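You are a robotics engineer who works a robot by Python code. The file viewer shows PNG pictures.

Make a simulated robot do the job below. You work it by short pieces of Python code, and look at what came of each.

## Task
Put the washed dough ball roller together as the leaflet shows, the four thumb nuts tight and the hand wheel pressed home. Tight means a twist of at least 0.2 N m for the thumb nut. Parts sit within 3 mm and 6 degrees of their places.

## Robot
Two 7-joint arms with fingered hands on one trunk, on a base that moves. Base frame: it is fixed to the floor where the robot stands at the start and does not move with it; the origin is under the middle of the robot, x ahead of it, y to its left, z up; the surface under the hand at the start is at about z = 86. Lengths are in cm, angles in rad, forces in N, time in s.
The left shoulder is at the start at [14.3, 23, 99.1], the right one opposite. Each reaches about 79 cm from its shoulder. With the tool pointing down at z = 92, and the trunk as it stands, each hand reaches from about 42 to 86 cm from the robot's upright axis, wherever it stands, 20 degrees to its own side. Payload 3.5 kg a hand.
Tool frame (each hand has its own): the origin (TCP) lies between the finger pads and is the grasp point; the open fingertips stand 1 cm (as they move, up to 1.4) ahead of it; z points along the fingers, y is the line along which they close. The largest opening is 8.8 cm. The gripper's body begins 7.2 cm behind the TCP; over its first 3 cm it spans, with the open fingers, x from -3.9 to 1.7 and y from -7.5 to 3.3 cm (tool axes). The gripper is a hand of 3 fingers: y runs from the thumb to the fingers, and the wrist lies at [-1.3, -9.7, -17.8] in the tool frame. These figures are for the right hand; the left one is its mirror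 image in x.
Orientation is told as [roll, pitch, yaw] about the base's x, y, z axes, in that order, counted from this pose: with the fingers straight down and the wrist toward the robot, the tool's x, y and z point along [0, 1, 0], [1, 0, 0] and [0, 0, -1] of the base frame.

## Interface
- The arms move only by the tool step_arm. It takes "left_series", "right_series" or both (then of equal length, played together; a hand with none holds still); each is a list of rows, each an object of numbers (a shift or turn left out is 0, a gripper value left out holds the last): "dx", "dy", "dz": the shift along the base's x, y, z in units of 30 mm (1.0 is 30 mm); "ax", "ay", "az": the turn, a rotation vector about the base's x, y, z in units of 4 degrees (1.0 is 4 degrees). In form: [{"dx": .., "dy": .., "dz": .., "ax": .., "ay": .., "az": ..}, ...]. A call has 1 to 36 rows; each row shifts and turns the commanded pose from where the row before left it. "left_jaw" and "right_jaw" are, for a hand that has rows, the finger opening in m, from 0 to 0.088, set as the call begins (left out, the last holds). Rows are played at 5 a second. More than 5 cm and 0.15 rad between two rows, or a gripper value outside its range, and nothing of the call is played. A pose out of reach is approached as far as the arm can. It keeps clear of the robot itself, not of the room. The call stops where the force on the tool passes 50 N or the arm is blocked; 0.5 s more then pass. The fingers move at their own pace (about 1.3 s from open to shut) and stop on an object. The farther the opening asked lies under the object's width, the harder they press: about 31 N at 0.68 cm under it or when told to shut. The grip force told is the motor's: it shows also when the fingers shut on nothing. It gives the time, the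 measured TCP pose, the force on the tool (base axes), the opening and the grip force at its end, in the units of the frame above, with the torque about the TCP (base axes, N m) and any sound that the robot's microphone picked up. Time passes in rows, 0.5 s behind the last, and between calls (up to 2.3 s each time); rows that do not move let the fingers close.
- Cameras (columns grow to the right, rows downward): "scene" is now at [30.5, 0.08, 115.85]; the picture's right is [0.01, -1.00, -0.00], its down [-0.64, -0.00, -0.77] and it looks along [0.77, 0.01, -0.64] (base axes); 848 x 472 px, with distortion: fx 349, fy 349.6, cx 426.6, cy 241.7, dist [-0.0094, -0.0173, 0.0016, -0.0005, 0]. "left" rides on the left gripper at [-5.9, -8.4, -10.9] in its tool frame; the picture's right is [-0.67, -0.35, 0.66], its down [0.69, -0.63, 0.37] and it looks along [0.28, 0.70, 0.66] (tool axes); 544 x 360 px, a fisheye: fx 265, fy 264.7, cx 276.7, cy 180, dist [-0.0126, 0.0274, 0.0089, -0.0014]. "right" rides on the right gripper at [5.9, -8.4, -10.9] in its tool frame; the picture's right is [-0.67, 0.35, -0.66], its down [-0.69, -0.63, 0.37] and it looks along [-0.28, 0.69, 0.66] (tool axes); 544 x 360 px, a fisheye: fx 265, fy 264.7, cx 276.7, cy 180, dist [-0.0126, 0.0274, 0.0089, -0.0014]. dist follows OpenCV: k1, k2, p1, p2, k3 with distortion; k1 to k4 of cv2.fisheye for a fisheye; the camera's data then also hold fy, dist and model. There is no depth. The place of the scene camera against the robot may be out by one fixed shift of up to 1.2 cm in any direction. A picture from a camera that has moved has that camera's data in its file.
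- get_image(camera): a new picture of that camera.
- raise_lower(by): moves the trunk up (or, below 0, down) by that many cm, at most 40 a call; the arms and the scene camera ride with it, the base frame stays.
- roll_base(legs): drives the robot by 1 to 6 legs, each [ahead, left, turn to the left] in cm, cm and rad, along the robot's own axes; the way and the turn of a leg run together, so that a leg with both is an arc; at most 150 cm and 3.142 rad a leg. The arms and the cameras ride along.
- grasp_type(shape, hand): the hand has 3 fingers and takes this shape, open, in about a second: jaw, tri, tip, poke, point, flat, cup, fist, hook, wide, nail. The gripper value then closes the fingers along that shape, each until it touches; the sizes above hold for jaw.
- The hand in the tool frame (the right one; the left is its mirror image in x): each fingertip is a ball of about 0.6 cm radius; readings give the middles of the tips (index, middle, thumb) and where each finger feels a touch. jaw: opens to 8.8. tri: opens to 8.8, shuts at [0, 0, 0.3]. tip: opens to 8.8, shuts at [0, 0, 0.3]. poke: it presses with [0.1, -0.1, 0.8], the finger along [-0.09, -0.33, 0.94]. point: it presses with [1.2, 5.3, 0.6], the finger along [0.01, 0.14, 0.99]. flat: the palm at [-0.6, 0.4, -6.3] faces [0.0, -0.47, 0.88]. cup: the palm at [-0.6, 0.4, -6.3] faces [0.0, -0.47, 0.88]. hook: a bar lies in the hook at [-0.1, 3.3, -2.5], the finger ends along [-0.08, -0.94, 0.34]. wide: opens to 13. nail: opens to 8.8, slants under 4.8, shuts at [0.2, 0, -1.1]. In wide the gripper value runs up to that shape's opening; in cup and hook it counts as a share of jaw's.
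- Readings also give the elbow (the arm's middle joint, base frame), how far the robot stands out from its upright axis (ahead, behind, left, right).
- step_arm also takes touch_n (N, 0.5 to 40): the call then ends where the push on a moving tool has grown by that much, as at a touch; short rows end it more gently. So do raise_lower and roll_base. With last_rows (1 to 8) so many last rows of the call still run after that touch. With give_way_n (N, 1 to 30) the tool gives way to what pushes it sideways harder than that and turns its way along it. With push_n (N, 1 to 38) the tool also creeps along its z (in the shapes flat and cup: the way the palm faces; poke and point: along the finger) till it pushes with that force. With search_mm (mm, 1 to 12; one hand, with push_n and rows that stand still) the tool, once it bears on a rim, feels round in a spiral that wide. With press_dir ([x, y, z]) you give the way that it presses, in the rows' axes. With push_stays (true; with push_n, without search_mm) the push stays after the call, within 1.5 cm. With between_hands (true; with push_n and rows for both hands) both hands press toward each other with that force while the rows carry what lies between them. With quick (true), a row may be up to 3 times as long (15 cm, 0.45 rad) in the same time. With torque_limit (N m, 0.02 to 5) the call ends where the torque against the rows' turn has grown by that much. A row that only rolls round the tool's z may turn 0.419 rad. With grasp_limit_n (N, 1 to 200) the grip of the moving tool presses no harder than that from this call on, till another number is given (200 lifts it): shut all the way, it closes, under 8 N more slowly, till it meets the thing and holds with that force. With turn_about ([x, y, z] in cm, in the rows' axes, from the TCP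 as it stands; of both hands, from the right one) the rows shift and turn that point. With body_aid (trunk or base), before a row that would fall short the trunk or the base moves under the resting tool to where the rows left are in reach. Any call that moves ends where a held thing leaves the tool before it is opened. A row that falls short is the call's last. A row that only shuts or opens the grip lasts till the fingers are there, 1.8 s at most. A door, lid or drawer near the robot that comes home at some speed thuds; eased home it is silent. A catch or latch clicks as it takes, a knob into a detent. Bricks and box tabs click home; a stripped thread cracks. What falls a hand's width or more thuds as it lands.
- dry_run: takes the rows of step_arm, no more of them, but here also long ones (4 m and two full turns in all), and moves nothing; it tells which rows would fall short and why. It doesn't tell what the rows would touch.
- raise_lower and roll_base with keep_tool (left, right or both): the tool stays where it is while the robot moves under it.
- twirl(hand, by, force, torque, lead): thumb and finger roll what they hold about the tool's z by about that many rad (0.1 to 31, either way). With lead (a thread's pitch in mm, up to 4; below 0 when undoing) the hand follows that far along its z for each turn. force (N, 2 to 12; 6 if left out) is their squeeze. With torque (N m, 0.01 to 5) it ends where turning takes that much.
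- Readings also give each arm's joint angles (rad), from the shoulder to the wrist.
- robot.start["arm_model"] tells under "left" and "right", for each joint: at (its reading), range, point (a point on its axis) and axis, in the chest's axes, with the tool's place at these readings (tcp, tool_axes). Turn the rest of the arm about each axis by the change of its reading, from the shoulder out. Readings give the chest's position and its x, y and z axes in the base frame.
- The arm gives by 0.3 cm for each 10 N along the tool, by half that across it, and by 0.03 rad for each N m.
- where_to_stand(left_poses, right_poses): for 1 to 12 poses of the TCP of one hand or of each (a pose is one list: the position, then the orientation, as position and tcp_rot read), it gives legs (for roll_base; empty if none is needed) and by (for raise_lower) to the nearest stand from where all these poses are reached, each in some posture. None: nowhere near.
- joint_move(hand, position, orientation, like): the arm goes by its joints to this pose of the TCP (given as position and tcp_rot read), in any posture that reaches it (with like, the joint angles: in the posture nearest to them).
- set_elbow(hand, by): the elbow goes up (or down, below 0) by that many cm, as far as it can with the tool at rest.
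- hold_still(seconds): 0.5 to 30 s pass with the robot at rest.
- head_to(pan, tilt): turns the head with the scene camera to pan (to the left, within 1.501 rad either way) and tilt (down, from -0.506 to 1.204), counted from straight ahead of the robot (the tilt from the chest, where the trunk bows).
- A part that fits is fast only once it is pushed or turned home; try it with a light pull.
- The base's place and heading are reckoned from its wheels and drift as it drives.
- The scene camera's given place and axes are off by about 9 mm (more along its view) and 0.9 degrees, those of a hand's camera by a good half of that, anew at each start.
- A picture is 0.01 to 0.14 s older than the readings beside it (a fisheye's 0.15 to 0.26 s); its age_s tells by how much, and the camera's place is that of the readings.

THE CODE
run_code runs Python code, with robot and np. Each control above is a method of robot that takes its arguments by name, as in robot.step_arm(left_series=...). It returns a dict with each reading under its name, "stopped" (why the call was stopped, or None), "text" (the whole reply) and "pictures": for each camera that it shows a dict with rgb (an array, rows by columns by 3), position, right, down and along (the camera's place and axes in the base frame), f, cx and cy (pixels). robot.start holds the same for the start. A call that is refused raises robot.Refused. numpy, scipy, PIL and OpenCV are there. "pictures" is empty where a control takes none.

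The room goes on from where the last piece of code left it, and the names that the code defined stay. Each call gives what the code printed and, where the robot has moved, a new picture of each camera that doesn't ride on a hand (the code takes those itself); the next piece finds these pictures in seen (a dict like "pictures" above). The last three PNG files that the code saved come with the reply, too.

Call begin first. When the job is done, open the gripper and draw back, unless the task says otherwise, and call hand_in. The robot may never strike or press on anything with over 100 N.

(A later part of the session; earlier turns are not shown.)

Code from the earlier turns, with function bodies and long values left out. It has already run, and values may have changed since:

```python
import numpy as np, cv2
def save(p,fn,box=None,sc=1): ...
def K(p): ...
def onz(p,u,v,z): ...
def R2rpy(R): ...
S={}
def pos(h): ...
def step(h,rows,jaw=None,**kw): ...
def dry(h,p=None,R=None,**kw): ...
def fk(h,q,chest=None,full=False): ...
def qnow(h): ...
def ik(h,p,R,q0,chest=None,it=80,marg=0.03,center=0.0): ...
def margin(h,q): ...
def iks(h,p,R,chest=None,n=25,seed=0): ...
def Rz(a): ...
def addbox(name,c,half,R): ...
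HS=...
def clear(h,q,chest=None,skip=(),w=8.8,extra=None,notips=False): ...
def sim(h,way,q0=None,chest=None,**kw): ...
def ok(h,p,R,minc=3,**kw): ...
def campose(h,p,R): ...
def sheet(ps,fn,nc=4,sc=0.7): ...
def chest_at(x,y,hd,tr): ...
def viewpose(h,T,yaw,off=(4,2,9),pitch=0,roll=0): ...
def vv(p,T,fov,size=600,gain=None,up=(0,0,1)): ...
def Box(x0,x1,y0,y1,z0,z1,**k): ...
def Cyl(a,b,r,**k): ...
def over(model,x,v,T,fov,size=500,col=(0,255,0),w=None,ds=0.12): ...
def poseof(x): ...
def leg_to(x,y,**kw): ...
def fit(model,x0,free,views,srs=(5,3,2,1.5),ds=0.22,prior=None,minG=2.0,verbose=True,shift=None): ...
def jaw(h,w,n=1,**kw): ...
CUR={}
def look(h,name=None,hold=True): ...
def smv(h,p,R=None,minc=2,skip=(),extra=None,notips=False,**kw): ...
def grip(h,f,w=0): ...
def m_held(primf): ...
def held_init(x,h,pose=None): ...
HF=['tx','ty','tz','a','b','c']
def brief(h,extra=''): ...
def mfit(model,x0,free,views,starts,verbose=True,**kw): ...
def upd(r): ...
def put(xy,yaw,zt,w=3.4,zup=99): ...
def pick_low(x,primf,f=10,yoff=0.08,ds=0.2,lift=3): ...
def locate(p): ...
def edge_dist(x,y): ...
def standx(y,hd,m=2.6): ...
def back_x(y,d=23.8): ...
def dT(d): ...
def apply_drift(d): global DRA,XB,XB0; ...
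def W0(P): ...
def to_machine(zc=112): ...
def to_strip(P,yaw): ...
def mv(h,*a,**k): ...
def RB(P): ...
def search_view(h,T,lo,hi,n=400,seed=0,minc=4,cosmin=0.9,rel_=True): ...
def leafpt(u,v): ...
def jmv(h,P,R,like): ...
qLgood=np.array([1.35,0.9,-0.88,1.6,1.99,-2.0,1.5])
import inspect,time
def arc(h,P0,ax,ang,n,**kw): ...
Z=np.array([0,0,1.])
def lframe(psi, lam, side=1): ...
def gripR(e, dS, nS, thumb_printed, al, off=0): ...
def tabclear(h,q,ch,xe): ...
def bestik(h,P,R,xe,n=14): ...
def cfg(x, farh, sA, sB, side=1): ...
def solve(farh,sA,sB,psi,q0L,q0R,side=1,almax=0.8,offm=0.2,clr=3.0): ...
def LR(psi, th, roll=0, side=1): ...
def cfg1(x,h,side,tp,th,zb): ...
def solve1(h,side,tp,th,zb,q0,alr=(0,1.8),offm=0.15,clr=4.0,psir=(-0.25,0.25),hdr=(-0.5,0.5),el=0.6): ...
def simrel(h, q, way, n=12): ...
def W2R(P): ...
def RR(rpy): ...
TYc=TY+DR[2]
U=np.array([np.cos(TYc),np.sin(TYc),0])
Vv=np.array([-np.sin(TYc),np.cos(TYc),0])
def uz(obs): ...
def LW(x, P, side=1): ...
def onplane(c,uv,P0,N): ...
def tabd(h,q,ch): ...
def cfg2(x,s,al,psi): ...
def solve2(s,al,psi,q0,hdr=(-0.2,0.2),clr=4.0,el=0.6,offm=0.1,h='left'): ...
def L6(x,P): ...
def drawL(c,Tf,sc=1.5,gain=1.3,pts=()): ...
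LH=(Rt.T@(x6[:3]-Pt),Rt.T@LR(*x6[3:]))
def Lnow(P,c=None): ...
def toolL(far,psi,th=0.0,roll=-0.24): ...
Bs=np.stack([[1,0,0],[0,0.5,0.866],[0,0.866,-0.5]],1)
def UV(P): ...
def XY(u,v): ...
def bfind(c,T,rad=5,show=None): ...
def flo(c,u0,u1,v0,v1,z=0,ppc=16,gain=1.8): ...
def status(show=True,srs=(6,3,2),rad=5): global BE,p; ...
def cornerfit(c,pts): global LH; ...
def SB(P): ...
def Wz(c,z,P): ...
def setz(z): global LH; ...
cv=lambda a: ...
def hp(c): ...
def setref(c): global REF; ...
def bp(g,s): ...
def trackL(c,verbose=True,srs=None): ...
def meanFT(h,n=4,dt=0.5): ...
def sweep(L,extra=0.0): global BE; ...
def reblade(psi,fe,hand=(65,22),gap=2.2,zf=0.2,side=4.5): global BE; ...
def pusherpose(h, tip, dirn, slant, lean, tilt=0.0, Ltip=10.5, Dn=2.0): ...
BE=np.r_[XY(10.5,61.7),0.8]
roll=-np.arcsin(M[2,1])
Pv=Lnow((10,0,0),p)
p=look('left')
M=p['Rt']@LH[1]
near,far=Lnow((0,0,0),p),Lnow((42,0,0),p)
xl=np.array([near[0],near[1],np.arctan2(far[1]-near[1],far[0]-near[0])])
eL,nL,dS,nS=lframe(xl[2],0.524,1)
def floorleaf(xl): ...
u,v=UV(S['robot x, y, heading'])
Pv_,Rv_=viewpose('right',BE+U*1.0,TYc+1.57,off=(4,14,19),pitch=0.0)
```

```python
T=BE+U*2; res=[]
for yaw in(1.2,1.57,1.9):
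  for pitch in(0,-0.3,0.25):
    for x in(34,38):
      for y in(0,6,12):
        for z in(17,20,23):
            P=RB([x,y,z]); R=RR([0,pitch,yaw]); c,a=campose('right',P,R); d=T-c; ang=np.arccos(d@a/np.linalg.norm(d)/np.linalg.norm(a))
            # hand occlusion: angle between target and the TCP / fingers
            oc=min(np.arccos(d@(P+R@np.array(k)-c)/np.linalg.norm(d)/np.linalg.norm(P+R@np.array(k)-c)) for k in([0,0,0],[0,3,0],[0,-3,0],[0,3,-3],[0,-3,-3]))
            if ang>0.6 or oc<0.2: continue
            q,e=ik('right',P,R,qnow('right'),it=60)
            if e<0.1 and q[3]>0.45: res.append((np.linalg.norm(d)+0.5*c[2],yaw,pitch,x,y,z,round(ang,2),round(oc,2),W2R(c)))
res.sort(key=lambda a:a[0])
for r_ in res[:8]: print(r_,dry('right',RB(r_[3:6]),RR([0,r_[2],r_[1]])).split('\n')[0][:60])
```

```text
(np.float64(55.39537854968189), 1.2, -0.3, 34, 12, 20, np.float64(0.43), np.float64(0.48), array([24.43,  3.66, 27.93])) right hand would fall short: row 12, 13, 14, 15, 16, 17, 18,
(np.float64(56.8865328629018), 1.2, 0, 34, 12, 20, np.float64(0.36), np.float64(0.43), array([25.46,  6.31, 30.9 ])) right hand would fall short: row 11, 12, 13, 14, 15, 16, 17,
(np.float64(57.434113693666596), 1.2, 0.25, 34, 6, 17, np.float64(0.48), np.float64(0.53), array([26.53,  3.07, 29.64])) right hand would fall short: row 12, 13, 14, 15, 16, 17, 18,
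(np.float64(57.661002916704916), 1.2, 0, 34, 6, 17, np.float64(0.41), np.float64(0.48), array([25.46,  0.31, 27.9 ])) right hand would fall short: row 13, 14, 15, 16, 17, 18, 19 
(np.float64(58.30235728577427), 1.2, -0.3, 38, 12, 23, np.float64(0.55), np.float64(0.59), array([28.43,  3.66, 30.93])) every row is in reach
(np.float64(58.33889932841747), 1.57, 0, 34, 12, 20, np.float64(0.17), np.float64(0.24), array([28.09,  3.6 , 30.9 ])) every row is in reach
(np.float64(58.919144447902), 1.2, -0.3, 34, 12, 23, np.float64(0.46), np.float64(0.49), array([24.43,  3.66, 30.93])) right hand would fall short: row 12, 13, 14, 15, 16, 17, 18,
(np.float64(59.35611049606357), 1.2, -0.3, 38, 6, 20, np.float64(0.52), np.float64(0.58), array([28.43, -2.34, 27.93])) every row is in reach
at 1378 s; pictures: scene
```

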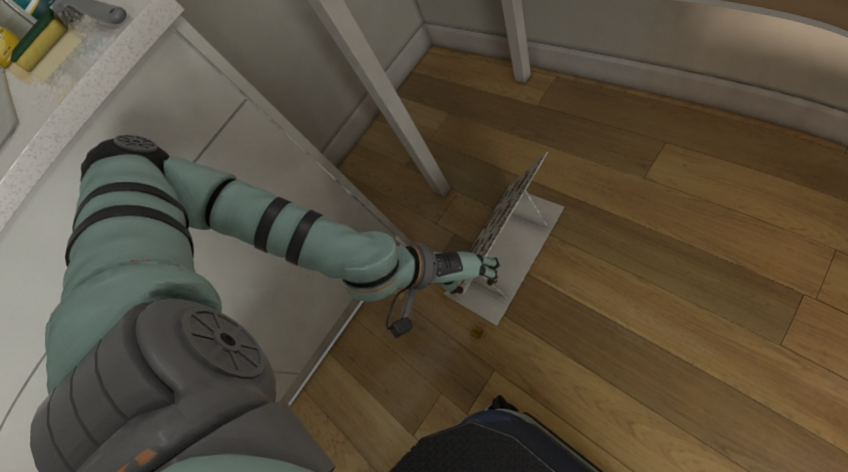

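```python
print(HS)
bl=(BE-LW(xl,(0,0,0)))@LR(xl[2],0); print('bearing in leaflet frame',bl)
for slant,lean in((0.95,0.45),(0.95,0.55),(0.8,0.6),(1.05,0.4)):
  for a,z in((-7,1.1),(-2.6,1.1),(0.4,2.6),(3.5,0.9)):
    tip=LW(xl,(a,bl[1],z)); P,R=pusherpose('left',tip,xl[2],slant,lean,0,11.1,3.2)
    best=(9,None)
    for q0 in([0.5,0.3,-0.3,0.8,0,0,0],[0.5,0.3,-0.3,0.8,1.5,-0.5,-1],[0.5,0.3,-0.8,0.8,2.0,0.5,-2]):
        q,e=ik('left',P,R,q0,it=150)
        if e<best[0]-0.01: best=(e,q)
    print(slant,lean,a,W2R(P),round(best[0],2),best[1],clear('left',best[1],w=3.8))
tip=LW(xl,(-7,bl[1],1.1)); P,R=pusherpose('left',tip,xl[2],0.95,0.45,0,11.1,3.2); print(dry('left',P,R))
```

```text
[[  0.    0.    0.    0. ]
 [ -0.3   3.2  -4.5   2. ]
 [ -0.3   1.   -8.    2.4]
 [ -0.3  -3.3  -5.5   1.9]
 [ -1.1  -2.   -9.    3.3]
 [ -1.1  -4.6 -10.    3.6]
 [ -1.3  -6.4 -13.4   4.3]
 [ -1.3  -9.7 -17.8   4.8]
 [  5.9  -8.4 -10.9   2.6]
 [  4.5  -9.  -13.    3. ]]
bearing in leaflet frame [-4.59 15.73  0.8 ]
0.95 0.45 -7 [26.73 33.42 12.49] 0.0 [ 0.95 -0.13  2.34  0.58 -0.11  0.52 -0.71] (5.8, 'fsheet', 'hand')
0.95 0.45 -2.6 [31.12 33.73 12.49] 0.01 [ 0.92  0.01  2.39  0.26 -0.19  0.75 -0.86] (1.8, 'fsheet', 'hand')
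0.95 0.45 0.4 [34.11 33.95 13.99] 0.01 [ 1.06 -0.02  2.53  0.46 -0.25  0.66 -0.87] (-0.8, 'fsheet', 'hand')
0.95 0.45 3.5 [37.2  34.17 12.29] 2.24 [ 1.06  0.02  2.54  0.36 -0.24  0.72 -0.95] (-0.9, 'fsheet', 'hand')
0.95 0.55 -7 [25.6  33.34 12.24] 0.0 [ 0.86 -0.21  2.09  0.64  0.05  0.42 -0.55] (7.4, 'fsheet', 'cam')
0.95 0.55 -2.6 [29.99 33.66 12.24] 0.0 [ 0.56  0.12 -0.14  0.47  2.2   1.05 -0.99] (3.5, 'fsheet', 'hand')
0.95 0.55 0.4 [32.99 33.87 13.74] 0.0 [ 1.04 -0.12  2.33  0.61 -0.09  0.49 -0.68] (0.5, 'fsheet', 'hand')
0.95 0.55 3.5 [36.08 34.09 12.04] 1.39 [ 1.02  0.02  2.54  0.36 -0.39  0.65 -0.71] (-0.8, 'fsheet', 'hand')
0.8 0.6 -7 [25.05 33.31 12.07] 0.0 [ 0.47  0.1  -0.14  0.55  2.21  1.12 -1.1 ] (7.4, 'fsheet', 'cam')
0.8 0.6 -2.6 [29.44 33.62 12.07] 0.01 [ 0.9  -0.01  2.34  0.29 -0.15  0.71 -0.82] (3.4, 'fsheet', 'hand')
0.8 0.6 0.4 [32.43 33.83 13.57] 0.0 [ 1.04 -0.04  2.5   0.49 -0.23  0.62 -0.83] (0.4, 'fsheet', 'hand')
0.8 0.6 3.5 [35.53 34.05 11.87] 2.03 [ 1.03  0.02  2.54  0.36 -0.27  0.71 -0.91] (-0.7, 'fsheet', 'hand')
1.05 0.4 -7 [27.3  33.46 12.57] 0.01 [ 0.94 -0.16  2.25  0.61 -0.05  0.47 -0.65] (5.6, 'fsheet', 'hand')
1.05 0.4 -2.6 [31.69 33.78 12.57] 0.01 [ 0.97 -0.01  2.53  0.38 -0.39  0.65 -0.7 ] (1.6, 'fsheet', 'hand')
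1.05 0.4 0.4 [34.68 33.99 14.07] 0.0 [ 1.07 -0.04  2.47  0.52 -0.21  0.59 -0.79] (-0.9, 'fsheet', 'hand')
1.05 0.4 3.5 [37.77 34.21 12.37] 2.18 [ 0.88  0.13  0.19  0.06  2.04  0.94 -1.02] (-1.3, 'fsheet', 'hand')
every row is in reach
left fingertips at the last pose, as now bent (base frame): [[-1.1, 64.4, 12.1], [-2.4, 64.1, 12.3], [-0.8, 59.0, 12.2]]
at 1378 s; pictures: scene
```

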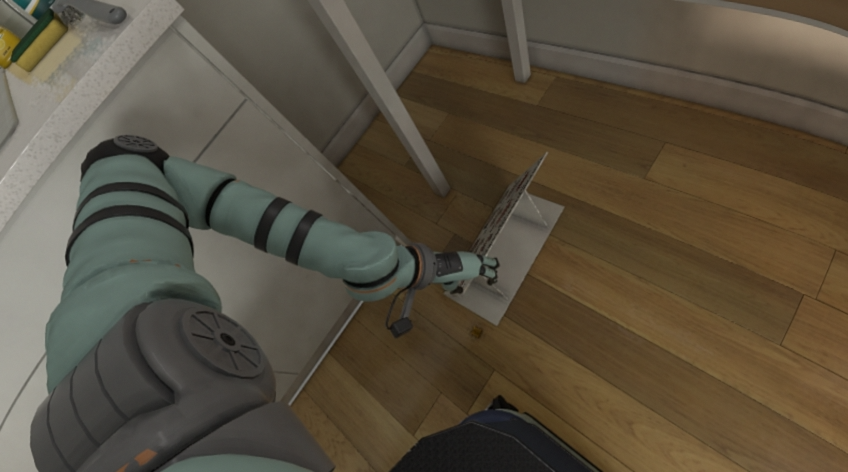

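```python
XL_floor=xl.copy(); BE_floor=BE.copy()
leg_to(*XY(-28,2),touch_n=6); CUR.clear()
smv('right',RB([36,-32,48]),RR([0,0,0.5]),sp=2.5); smv('right',RB([45,-30,52]),RR([0,0,0.0]),sp=2.5)
smv('left',RB([45,24,52]),RR([0,0,-0.3]),sp=2.5)
print(qnow('left'),qnow('right'))
r=upd(robot.raise_lower(by=39)); CUR.clear(); brief('left'); brief('right'); print(S['trunk travel left (down, up)'],qnow('left'),qnow('right'))
upd(robot.head_to(pan=0.0,tilt=0.7))
```

```text
r p [11.79, -28.99, 48.03] r [-0.004, 0.002, 0.614] F [0.5, 0.3, -0.5] T [-0.01, -0.03, 0.01] w 4.93 g 0.1 
 r p [20.53, -25.98, 52.1] r [-0.003, 0.001, 0.119] F [0.3, 0.7, -0.1] T [-0.02, 0.05, 0.0] w 4.93 g 0.1 
 l p [13.98, 27.38, 51.87] r [0.001, -0.001, -0.18] F [-0.2, 0.5, -0.1] T [0.0, 0.0, 0.03] w 3.99 g 0.1 
[ 1.64  1.53 -1.98  2.46  2.85  1.07 -1.67] [ 0.11  0.74  0.05  2.41  0.8  -1.5   0.98]
 l p [14.15, 27.5, 90.92] r [0.002, -0.001, -0.18] F [-0.1, -0.7, 0.2] T [0.0, 0.01, -0.03] w 3.99 g 0.0 
 r p [20.58, -25.91, 90.95] r [-0.005, 0.006, 0.119] F [-0.4, 0.3, 0.5] T [-0.01, 0.0, 0.01] w 4.93 g 0.0 
[-39.4, 6.0] [ 1.58  0.82 -2.49  1.79  2.82  0.62 -0.83] [ 0.13  0.59 -0.26  1.78  0.73 -1.32  0.78]
at 1397 s; pictures: scene
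```

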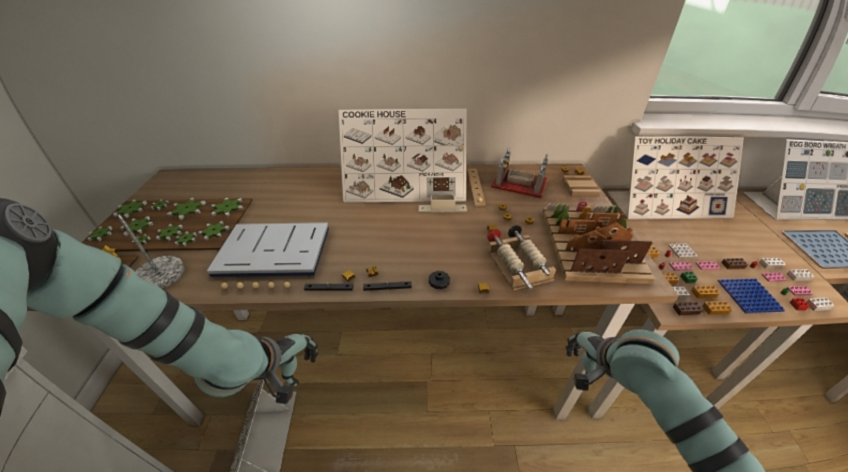

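```python
ps=look('scene'); print(onz(ps,419,211,86.3),onz(ps,467,211,86.3))
def hoppose(P,ax,slant):
    z=np.sin(slant)*ax-np.cos(slant)*Z; xcam=np.cos(slant)*ax+np.sin(slant)*Z; x=-xcam
    return np.stack([x,np.cross(z,x),z],1)
Rh=hoppose(None,np.array([0,-1.,0]),0.95); print(R2rpy(Rh))
chp=chest_at(0,0,0,19.5)
sols=iks('left',np.array([63,3,89.3]),Rh,chp,n=30)
Pp,Rp=pusherpose('left',[25,36,1.1],0.06,0.95,0.62,0,11.1,3.2); print(Pp,R2rpy(Rp))
for q in sols:
    print('---',q,margin('left',q).min().round(2),fk('left',q,chp,True)[2][3])
    if margin('left',q).min()>0.15:
        simrel('left',q,[([63,3,89.3],Rh,19.5),([48,18,105],Rh,19.5),([42,30,70],[0,0,-1.2],19.5),([38,34,40],Rp,0.3),(Pp,Rp,0.3)],n=16)
```

```text
[74.95 12.66 86.3 ] [76.66 -3.15 86.3 ]
[-0.95  0.    0.  ]
[21.16 35.77 11.99] [0.   0.   1.63]
--- [ 1.69  0.83 -1.9   1.45  2.21  0.14  0.69] 0.66 [ 35.96  35.02 114.17]
[48, 18, 105] err 0.0 margin 0.32 [ 1.99  1.71 -1.92  2.2   2.   -0.2   1.01] elbow [ 17.    50.55 122.72]
[42, 30, 70] err 0.0 margin 0.34 [ 0.41  1.15 -0.64  1.69  1.91 -0.95 -0.76] elbow [14.97 49.98 98.08]
[38, 34, 40] err 0.0 margin 0.39 [ 0.2  -0.01  0.08  2.02  0.04 -2.07  2.23] elbow [ 8.6  23.49 57.45]
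[21.16 35.77 11.99] err 0.0 margin 0.29 [ 0.28  0.05  0.08  0.69 -0.75 -0.88  2.71] elbow [11.14 25.13 56.93]
--- [ 1.01  0.66 -0.75  1.44 -2.2   0.69 -2.26] 0.66 [30.97 36.21 97.07]
[48, 18, 105] err 0.0 margin 0.34 [ 0.93  1.62 -0.68  2.18 -1.61  0.52 -2.1 ] elbow [ 16.89  52.35 114.92]
[42, 30, 70] err 7.82 margin 0.03 [ 1.56  1.21 -2.35  1.69 -2.56 -0.35 -2.35] elbow [ 28.47  45.75 113.5 ]
[38, 34, 40] err 14.02 margin 0.03 [ 1.7   1.   -2.3   2.04 -2.72  1.55 -0.15] elbow [42.52 40.12 81.17]
[21.16 35.77 11.99] err 0.0 margin 0.04 [ 0.83  0.34 -2.32  0.7  -2.64  0.98  0.06] elbow [24.63 29.29 58.02]
--- [ 1.98 -0.37  2.42  1.44 -0.01 -1.55 -0.35] 0.03 [ 31.67   4.45 111.59]
--- [ 1.72  0.83 -1.94  1.45 -0.93 -0.16 -2.27] 0.63 [ 36.07  34.69 114.63]
[48, 18, 105] err 0.0 margin 0.32 [ 1.98  1.71 -1.9   2.2  -1.25  0.2  -2.23] elbow [ 16.99  50.59 122.6 ]
[42, 30, 70] err 7.82 margin 0.03 [ 1.56  1.21 -2.35  1.69 -2.56 -0.35 -2.35] elbow [ 28.47  45.75 113.5 ]
[38, 34, 40] err 14.02 margin 0.03 [ 1.7   1.   -2.3   2.04 -2.72  1.55 -0.15] elbow [42.52 40.12 81.17]
[21.16 35.77 11.99] err 0.0 margin 0.04 [ 0.83  0.34 -2.32  0.7  -2.64  0.98  0.06] elbow [24.63 29.29 58.02]
--- [ 1.45  0.86 -1.51  1.46 -2.2   0.17 -1.45] 0.66 [ 34.58  37.49 108.77]
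[48, 18, 105] err 0.0 margin 0.32 [ 1.2   1.69 -1.01  2.19 -1.51  0.4  -2.1 ] elbow [ 16.81  51.95 117.76]
[42, 30, 70] err 7.82 margin 0.03 [ 1.56  1.21 -2.35  1.69 -2.56 -0.35 -2.35] elbow [ 28.47  45.75 113.5 ]
[38, 34, 40] err 14.02 margin 0.03 [ 1.7   1.   -2.3   2.04 -2.72  1.55 -0.15] elbow [42.52 40.12 81.17]
[21.16 35.77 11.99] err 0.0 margin 0.04 [ 0.83  0.34 -2.32  0.7  -2.64  0.98  0.06] elbow [24.63 29.29 58.02]
--- [ 0.81  0.18 -0.07  1.43  1.13 -1.24  0.97] 0.58 [27.32 25.54 88.8 ]
[48, 18, 105] err 0.0 margin 0.36 [ 0.59  1.11 -0.04  2.16  1.74 -1.19  1.48] elbow [ 19.13  49.39 100.31]
[42, 30, 70] err 0.0 margin 0.38 [ 0.25  0.87 -0.24  1.68  1.77 -1.34 -0.65] elbow [11.9  46.09 91.13]
[38, 34, 40] err 0.0 margin 0.37 [ 0.2  -0.04  0.09  2.02  0.01 -2.05  2.2 ] elbow [ 8.63 22.89 57.46]
[21.16 35.77 11.99] err 0.0 margin 0.29 [ 0.28  0.05  0.08  0.69 -0.75 -0.88  2.71] elbow [11.14 25.13 56.93]
--- [ 1.49  0.86 -1.57  1.46  0.89 -0.14  1.93] 1.0 [ 34.82  37.24 109.63]
[48, 18, 105] err 0.0 margin 0.32 [ 1.25  1.7  -1.07  2.19  1.84 -0.38  1.24] elbow [ 16.8   51.87 118.17]
[42, 30, 70] err 0.0 margin 0.35 [ 0.35  1.08 -0.52  1.68  1.86 -1.05 -0.72] elbow [13.96 49.23 96.14]
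[38, 34, 40] err 0.0 margin 0.38 [ 0.2  -0.02  0.08  2.02  0.03 -2.06  2.22] elbow [ 8.61 23.28 57.45]
[21.16 35.77 11.99] err 0.0 margin 0.29 [ 0.28  0.05  0.08  0.69 -0.75 -0.88  2.71] elbow [11.14 25.13 56.93]
--- [ 1.16  0.78 -1.03  1.45  1.3  -0.49  1.35] 1.06 [ 32.42  37.73 101.42]
[48, 18, 105] err 0.0 margin 0.34 [ 0.79  1.55 -0.49  2.17  1.78 -0.63  1.35] elbow [ 17.06  52.46 112.46]
[42, 30, 70] err 0.0 margin 0.37 [ 0.29  0.98 -0.38  1.68  1.82 -1.19 -0.68] elbow [12.82 47.89 93.64]
[38, 34, 40] err 0.0 margin 0.37 [ 0.2  -0.03  0.09  2.02  0.02 -2.06  2.21] elbow [ 8.62 23.05 57.46]
[21.16 35.77 11.99] err 0.0 margin 0.29 [ 0.28  0.05  0.08  0.69 -0.75 -0.88  2.71] elbow [11.14 25.13 56.93]
at 1398 s; pictures: scene
```

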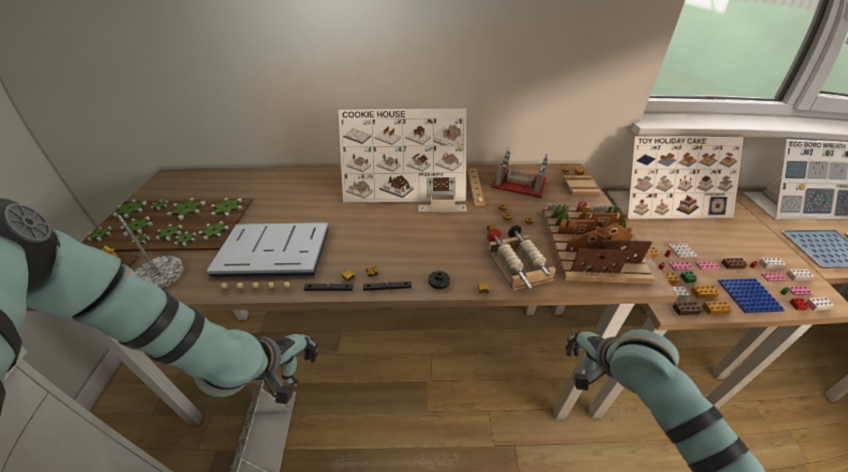

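```python
smv('right',RB([42,-30,135]),RR([0,0,0.0]),sp=3); print(qnow('right'))
print(dry('left',RB([42,26,112]),RR([0,0,-0.3])))
smv('left',RB([42,26,112]),RR([0,0,-0.3]),sp=3); print(qnow('left'))
jmv('left',RB([44,24,122]),RR([0,0,0]),qLgood)
```

```text
r p [17.8, -26.35, 135.02] r [-0.002, -0.005, 0.12] F [0.2, 0.0, -0.1] T [-0.02, 0.04, 0.02] w 4.93 g 0.1 
[ 1.07  1.29 -0.23  2.01  2.22 -2.33  1.65]
left hand would fall short: row 3, 4, 5, 6, 7, 8, 9 (row 3: joint 3, 5 at its end (1 is at the shoulder); short by 1.3 cm and 0.017 rad; another posture of the arm reaches the last pose; with body_aid the robot looks for a place from which the rows are in reach)
left fingertips at the last pose, as now bent (base frame): [[13.2, 28.2, 111.8], [13.5, 29.6, 111.8], [8.1, 29.9, 111.8]]
Traceback (most recent call last):
  File "code179", line 3, in <module>
    smv('left',RB([42,26,112]),RR([0,0,-0.3]),sp=3); print(qnow('left'))
    ~~~^^^^^^^^^^^^^^^^^^^^^^^^^^^^^^^^^^^^^^^^^^^^
  File "code42", line 27, in smv
    if not o: raise RuntimeError('not moved: %s %s'%(res,t))
              ^^^^^^^^^^^^^^^^^^^^^^^^^^^^^^^^^^^^^^^^^^^^^^
RuntimeError: not moved: ((22.1, 'table', 'tip'), np.float64(7.7), np.float64(0.03)) left hand would fall short: row 3, 4, 5, 6, 7, 8, 9 (row 3: joint 3, 5 at its end (1 is at the shoulder); short by 1.3 cm and 0.017 rad; another posture of the arm reaches the last pose; with body_aid the robot looks for a place from which the rows are in reach)
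at 1401 s; pictures: scene
```

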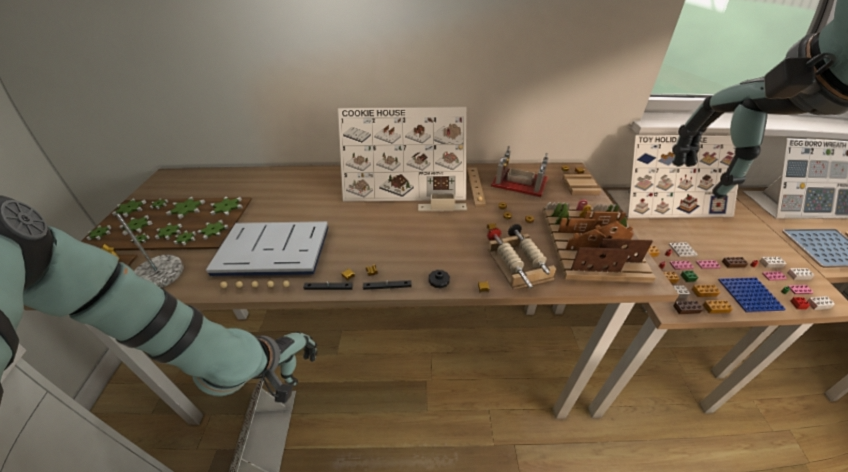

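```python
leg_to(*XY(-36,4)); CUR.clear()
jmv('left',RB([44,24,105]),RR([0,0,0]),[0.9,0.95,-1.0,1.8,1.35,-1.35,1.3])
smv('left',RB([48,18,118]),RR([0,0,0]),sp=3); print(qnow('left'))
smv('right',RB([42,-30,145]),RR([0,0,0.0]),sp=3); print(qnow('right'))
```

```text
l p [4.39, 28.89, 105.06] r [0.004, 0.0, 0.115] F [0.4, 0.1, 0.3] T [-0.01, 0.0, -0.01] w 3.99 g 0.1 
[ 0.78  1.21 -0.97  2.17  1.1  -1.45  1.63]
 l p [8.93, 23.48, 117.88] r [-0.003, 0.001, 0.114] F [-0.4, -0.3, 0.1] T [-0.01, 0.01, 0.03] w 3.99 g 0.0 
[ 1.18  1.1  -0.94  2.07  1.54 -1.76  1.73]
 r p [8.79, -24.81, 145.04] r [0.001, 0.0, 0.117] F [0.4, -0.3, 0.6] T [-0.01, -0.01, -0.05] w 4.93 g 0.0 
[ 1.49  1.34 -0.47  1.78  2.45 -2.46  1.7 ]
at 1409 s; pictures: scene
```

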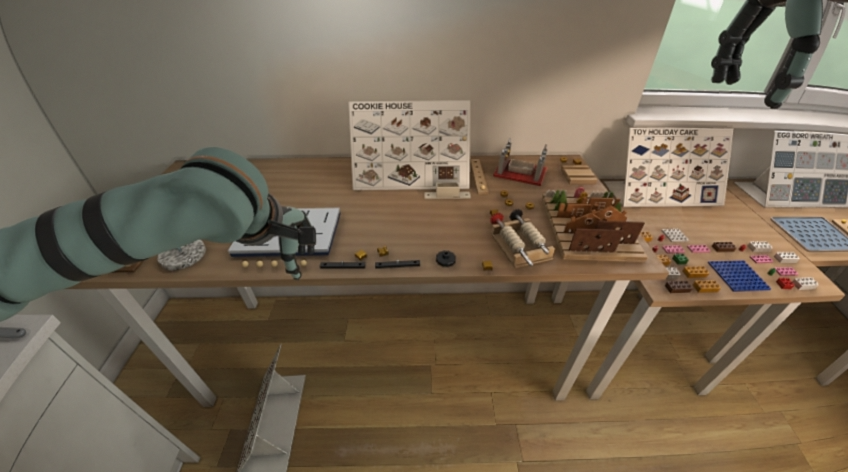

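```python
leg_to(*XY(12,-6)); CUR.clear(); print(S['robot x, y, heading'],edge_dist(*S['robot x, y, heading'][:2]))
r=upd(robot.raise_lower(by=-14)); CUR.clear(); brief('left'); brief('right')
upd(robot.head_to(pan=0.0,tilt=0.6)); ps=look('scene')
TH=np.array([77.5,4.8,88])
Rh=hoppose(None,-Vv,0.95)
Pv_=TH+Vv*9+Z*9-U*6
print(ok('left',Pv_,Rh))
smv('left',Pv_,Rh,sp=2.0); print(qnow('left'),S['left_elbow'])
p=look('left'); sheet([vv(p,TH,22,600),vv(ps,TH,22,600)],'a.png',nc=2,sc=1.1); save(p,'b.png',sc=1.5)
```

```text
[13.04, -5.17, 0.11] 26.705880946305538
 l p [58.07, 18.49, 103.98] r [-0.005, 0.001, 0.117] F [0.1, 0.5, -0.2] T [0.0, 0.02, 0.01] w 3.99 g 0.1 
 r p [57.69, -29.98, 131.12] r [-0.001, -0.002, 0.113] F [0.6, 0.2, 0.1] T [0.01, -0.02, 0.01] w 4.93 g 0.2 
(True, ((9.6, 'leaf2', 'tip'), np.float64(0.0), np.float64(0.37)), 'every row is in reach')
 l p [70.6, 13.19, 97.12] r [-0.951, 0.001, 0.118] F [0.2, 0.7, 0.4] T [0.01, 0.02, 0.03] w 3.99 g 0.1 
[ 0.89  0.93 -0.79  1.6   1.52 -0.61  1.11] [33.77, 40.88, 106.87]
at 1420 s; pictures: scene, a.png, b.png
```

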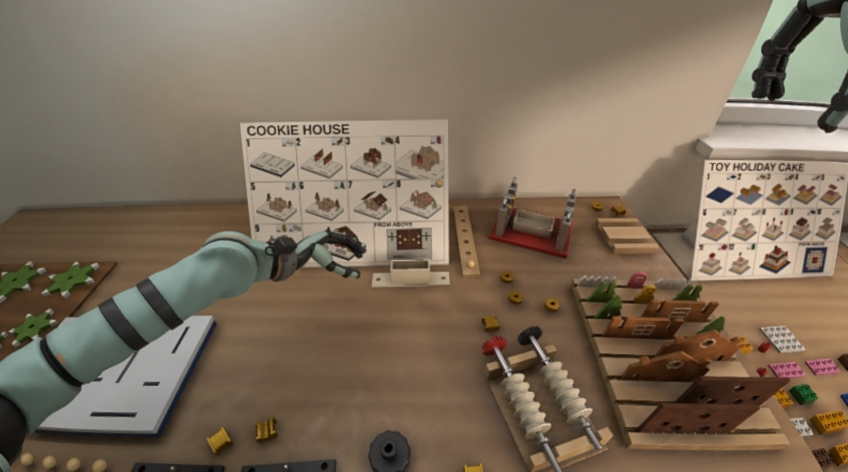

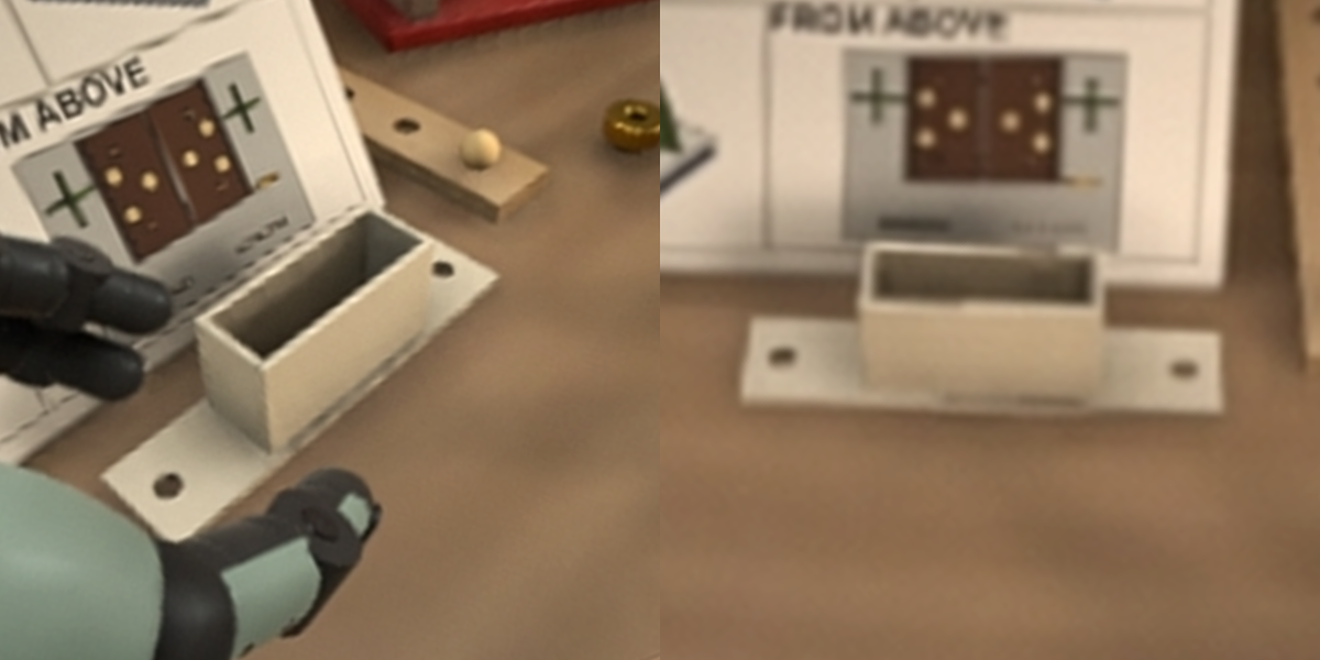

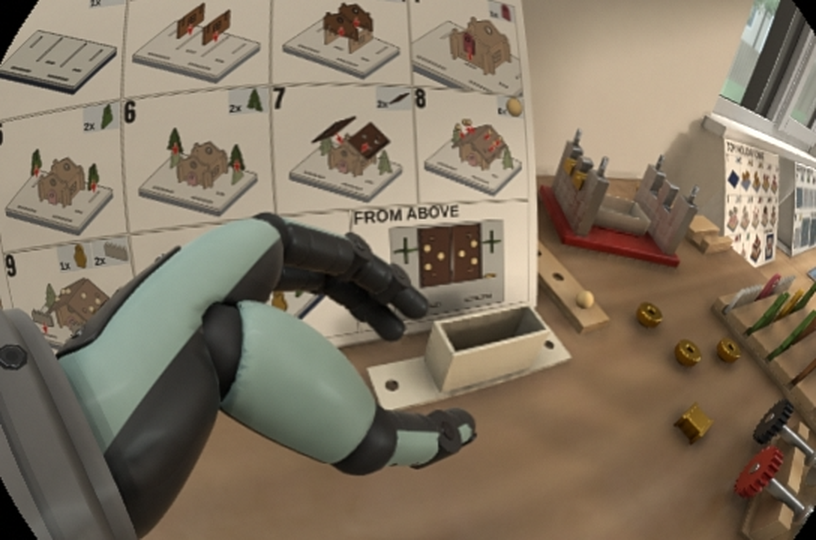

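```python
p1=p
smv('left',TH+Vv*1+Z*12-U*9,hoppose(None,-Vv,0.45),sp=2.0); p2=look('left')
def hop_prims(x):
    L,W,t,bl,bw,bh,wt=x['L']/2,x['W']/2,x['t'],x['BL']/2,x['BW']/2,x['BH'],x['wt']
    return [Box(-L,L,-W,W,0,t),Box(-bl,bl,-bw,bw,t,bh),Box(-bl+wt,bl-wt,-bw+wt,bw-wt,-0.01,bh+0.01,neg=True),Cyl([-x['HX'],0,-0.01],[-x['HX'],0,t+0.01],x['hr'],neg=True),Cyl([x['HX'],0,-0.01],[x['HX'],0,t+0.01],x['hr'],neg=True)]
def m_hop(x,v): return (hop_prims(x),)+poseof(x)
V1=vv(p1,TH,22,600)
A=onz(V1,168/1.1,486/1.1,86.3);B=onz(V1,443/1.1,269/1.1,86.3); print(A,B,np.linalg.norm(A-B))
xh=dict(L=16,W=3.7,t=0.25,BL=7.9,BW=3.0,BH=3.8,wt=0.25,HX=6.78,hr=0.42,x=(A+B)[0]/2,y=(A+B)[1]/2,z=86.03,yaw=np.arctan2(*(B-A)[[1,0]]))
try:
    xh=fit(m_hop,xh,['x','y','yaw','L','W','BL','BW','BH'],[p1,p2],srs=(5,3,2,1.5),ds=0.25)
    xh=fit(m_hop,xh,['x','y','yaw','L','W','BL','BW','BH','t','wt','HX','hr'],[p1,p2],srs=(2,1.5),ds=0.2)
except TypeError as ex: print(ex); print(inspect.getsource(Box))
sheet([over(m_hop,xh,v,TH,20,600) for v in(p1,p2)],'a.png',nc=2,sc=1.1)
```

```text
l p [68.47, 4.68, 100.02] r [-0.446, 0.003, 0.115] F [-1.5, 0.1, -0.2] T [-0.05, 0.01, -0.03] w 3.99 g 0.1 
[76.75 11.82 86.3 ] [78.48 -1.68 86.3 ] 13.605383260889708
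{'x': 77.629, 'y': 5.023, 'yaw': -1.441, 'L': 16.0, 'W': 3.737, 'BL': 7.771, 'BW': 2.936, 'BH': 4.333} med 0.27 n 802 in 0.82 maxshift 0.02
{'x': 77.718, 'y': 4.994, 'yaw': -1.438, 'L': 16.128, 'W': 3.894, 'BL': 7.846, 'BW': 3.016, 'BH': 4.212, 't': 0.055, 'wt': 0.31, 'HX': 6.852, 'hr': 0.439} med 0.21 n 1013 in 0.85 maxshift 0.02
at 1423 s; pictures: scene, a.png
```

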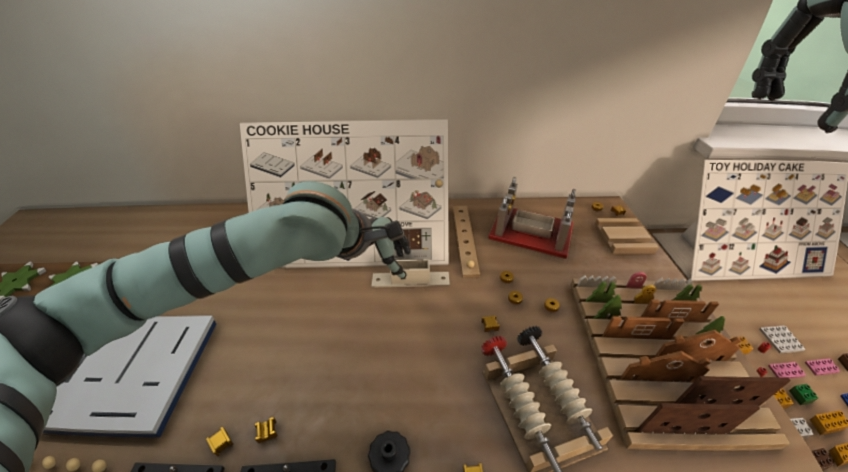

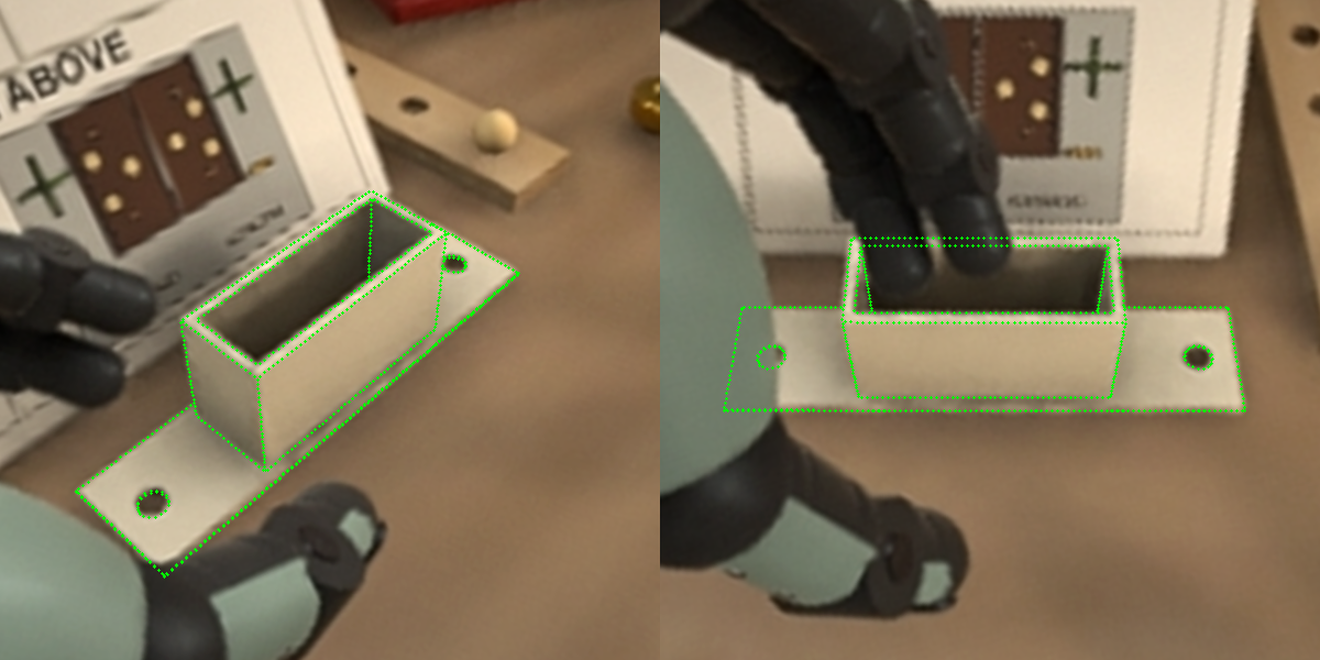

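```python
xh.update(t=0.2,L=16.0,W=3.76,BL=7.8,BW=2.95,BH=4.3,HX=6.8,hr=0.44,wt=0.28)
xh=fit(m_hop,xh,['x','y','yaw'],[p1,p2],srs=(2,1.5),ds=0.2); XH0=dict(xh)
V2=vv(p2,TH,20,600); Rh0,th0=poseof(xh)
for uv in((760-660,252),(1240-660,254)): print('leaflet edge',(onz(V2,uv[0]/1.1,uv[1]/1.1,86.1)-th0)@Rh0)
axh=Rh0[:,0]; Rg=hoppose(None,axh,0.98); Pg=th0+Rh0@[-3.9+1.05,0,2.95]
jaw('left',5.0,n=2)
print(ok('left',Pg-Rg[:,2]*5+Z*2,Rg,w=5))
smv('left',Pg-Rg[:,2]*5+Z*2,Rg,sp=1.5)
p=look('left'); x2=fit(m_hop,xh,['x','y','yaw'],[p],srs=(3,2,1.5),ds=0.2); save(over(m_hop,x2,p,TH,24,700),'a.png')
print(sim('left',[(Pg,Rg)],w=5)[0])
```

```text
{'x': 77.645, 'y': 5.017, 'yaw': -1.44} med 0.24 n 1006 in 0.82 maxshift 0.02
leaflet edge [-7.73  4.34  0.07]
leaflet edge [8.82 4.28 0.07]
(True, ((4.2, 'leaf2', 'hand'), np.float64(0.0), np.float64(0.82)), 'every row is in reach')
 l p [76.58, 12.0, 93.75] r [-0.982, -0.005, 0.13] F [-0.1, -0.1, 0.8] T [0.01, 0.02, -0.01] w 4.84 g 0.0 
{'x': 77.712, 'y': 4.906, 'yaw': -1.445} med 0.26 n 501 in 0.85 
[((1.7, 'leaf2', 'hand'), np.float64(0.0), np.float64(0.93))]
at 1426 s; pictures: scene, a.png
```

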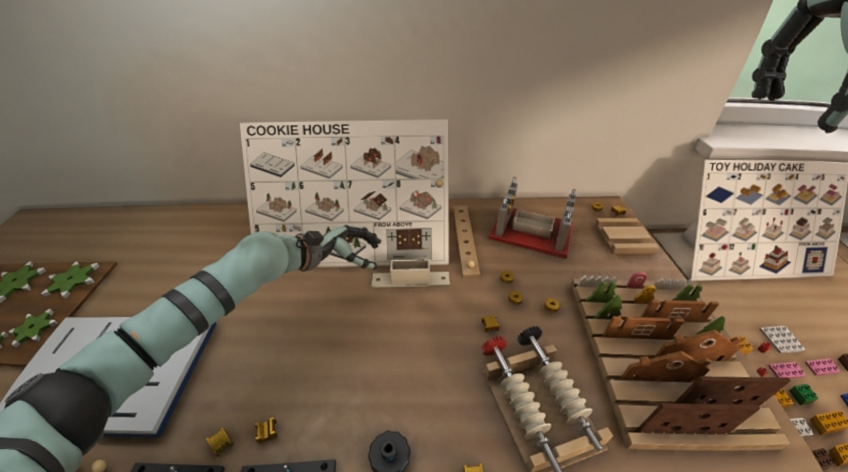

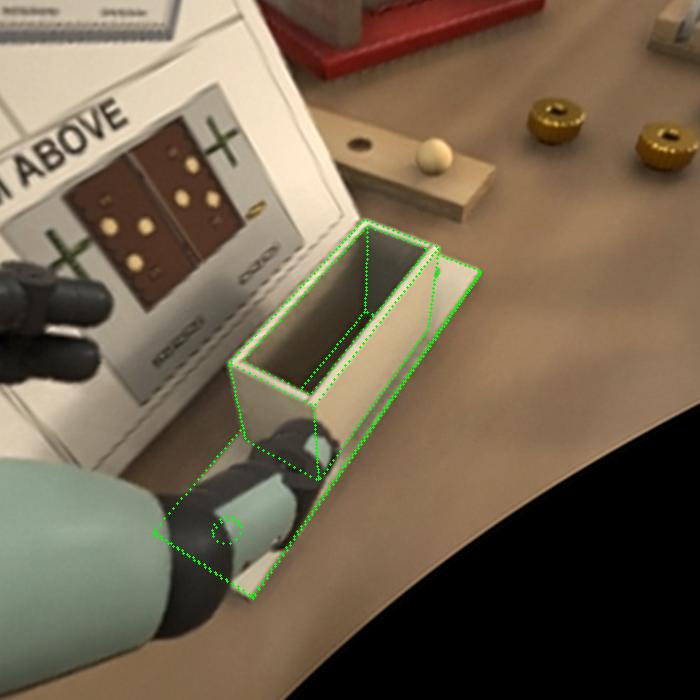

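```python
Rh0,th0=poseof(dict(xh,x=77.68,y=4.96)); Pg=th0+Rh0@[-3.9+0.92,0.1,3.15]
mv('left',Pg,Rg,sp=0.6,touch_n=2.5)
grip('left',24); print(S.get('left_touch'))
mv('left',d=[0,0,1.5],sp=0.5); F,T=meanFT('left',3); print(F,T,S['left_fingertips'])
p=look('left'); H='left'
hh=held_init(xh,'left',pose=(Rh0,th0+Z*1.5))
hh=mfit(m_held(hop_prims),hh,HF,[p],[dict(c=c_) for c_ in(-0.06,0,0.06)],srs=(6,3,1.5),ds=0.2,prior=dict(tx=.4,ty=.4,tz=.4))
save(over(m_held(hop_prims),hh,p,TH+Z*1.5,24,700),'a.png')
```

```text
l p [77.47, 7.8, 89.01] r [-0.985, 0.005, 0.129] F [0.6, 0.5, -0.6] T [0.0, 0.02, 0.04] w 4.84 g 0.0 
 l p [77.47, 7.82, 89.01] r [-0.985, 0.005, 0.129] F [1.0, -0.2, 1.0] T [0.02, -0.04, 0.02] w 2.29 g 24.7 
   tips [[-0.73, 1.73, 0.36], [0.75, 1.75, 0.33], [-0.05, -1.89, 0.21]]
[[-0.7, 1.45, 0.23], [0.7, 1.53, 0.29], [-0.03, -1.53, 0.18]]
 l p [77.48, 7.85, 90.59] r [-0.985, 0.005, 0.129] F [-0.1, 0.2, -0.3] T [0.01, 0.0, -0.02] w 2.29 g 23.9 
[ 0.03 -0.12 -0.71] [0.02 0.   0.01] [[-0.73, 1.73, 0.36], [0.75, 1.75, 0.33], [-0.05, -1.89, 0.21]]
{'tx': 0.84, 'ty': -0.087, 'tz': 3.904, 'a': 0.017, 'b': 0.013, 'c': 0.019} med 0.17 n 389 in 0.81
at 1434 s; pictures: scene, a.png
```

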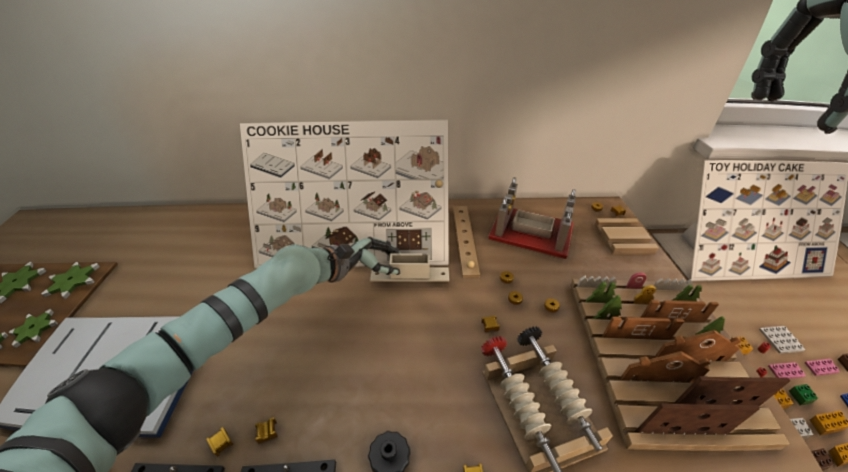

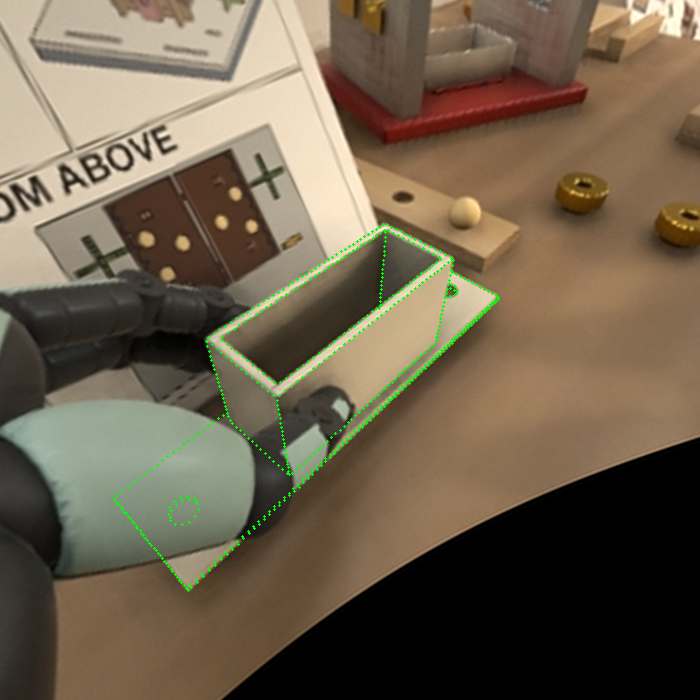

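```python
grip('left',200)
HOPPICK=dict(P=Pg.copy(),R=Rg.copy(),base=list(S['robot x, y, heading']))
mv('left',d=Z*6-U*3,sp=1.2); smv('left',RB([48,20,104]),sp=2.0)
leg_to(*XY(-34,6),touch_n=12); CUR.clear(); brief('left')
smv('right',RB([45,-30,85]),RR([0,0,0.2]),sp=3)
smv('left',RB([44,28,80]),RR([0,0,0]),sp=2.0,asp=0.06); print(qnow('left'))
smv('left',RB([38,34,66]),RR([0,0,1.0]),sp=2.0,asp=0.06); print(qnow('left'))
smv('right',RB([42,-26,66]),RR([0,0,0.8]),sp=3); print(qnow('right'))
p=look('left'); hh=fit(m_held(hop_prims),hh,HF,[p],srs=(3,1.5),ds=0.2,prior=dict(tx=.2,ty=.2,tz=.2)); save(p,'a.png',sc=1.5)
```

```text
l p [77.48, 7.86, 90.58] r [-0.985, 0.005, 0.129] F [-0.6, 0.6, -0.7] T [0.0, -0.02, -0.03] w 2.16 g 31.2 
   tips [[-0.73, 1.73, 0.36], [0.56, 1.73, 0.11], [-0.33, -1.94, 0.18]]
 l p [74.51, 7.59, 96.58] r [-0.983, 0.004, 0.133] F [0.8, -0.2, 0.0] T [-0.01, 0.0, 0.03] w 2.07 g 31.2 
 l p [58.47, 20.06, 104.02] r [-0.985, 0.004, 0.13] F [-0.7, -0.7, -0.5] T [0.04, -0.01, -0.01] w 2.05 g 30.6 
 l p [11.32, 26.71, 103.95] r [-0.985, 0.004, 0.132] F [-1.0, -0.1, -0.3] T [0.03, 0.01, 0.05] w 1.93 g 31.0 
 r p [14.09, -22.89, 85.0] r [-0.002, 0.0, 0.318] F [0.3, -0.1, -0.4] T [-0.03, 0.06, 0.0] w 4.93 g 0.0 
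 l p [6.54, 34.84, 80.03] r [0.001, 0.006, 0.116] F [0.6, 0.3, -0.3] T [0.0, -0.01, 0.02] w 2.02 g 30.5 
[ 0.52  1.19 -0.9   2.05  0.75 -1.18  1.5 ]
 l p [-0.11, 40.03, 66.18] r [0.002, 0.002, 1.111] F [0.2, 0.9, -0.5] T [0.0, 0.02, 0.02] w 2.0 g 31.2 
[ 0.23  0.76 -0.76  1.69  0.51 -1.7   2.38]
 r p [10.48, -19.24, 66.02] r [-0.004, -0.003, 0.91] F [-0.2, 0.6, 0.0] T [0.01, -0.01, 0.02] w 4.93 g 0.1 
[ 0.82  1.04 -1.59  1.51  0.68 -0.12  0.55]
{'tx': 0.828, 'ty': -0.168, 'tz': 3.774, 'a': 0.029, 'b': 0.035, 'c': 0.03} med 0.43 n 336 in 0.60
at 1465 s; pictures: scene, a.png
```

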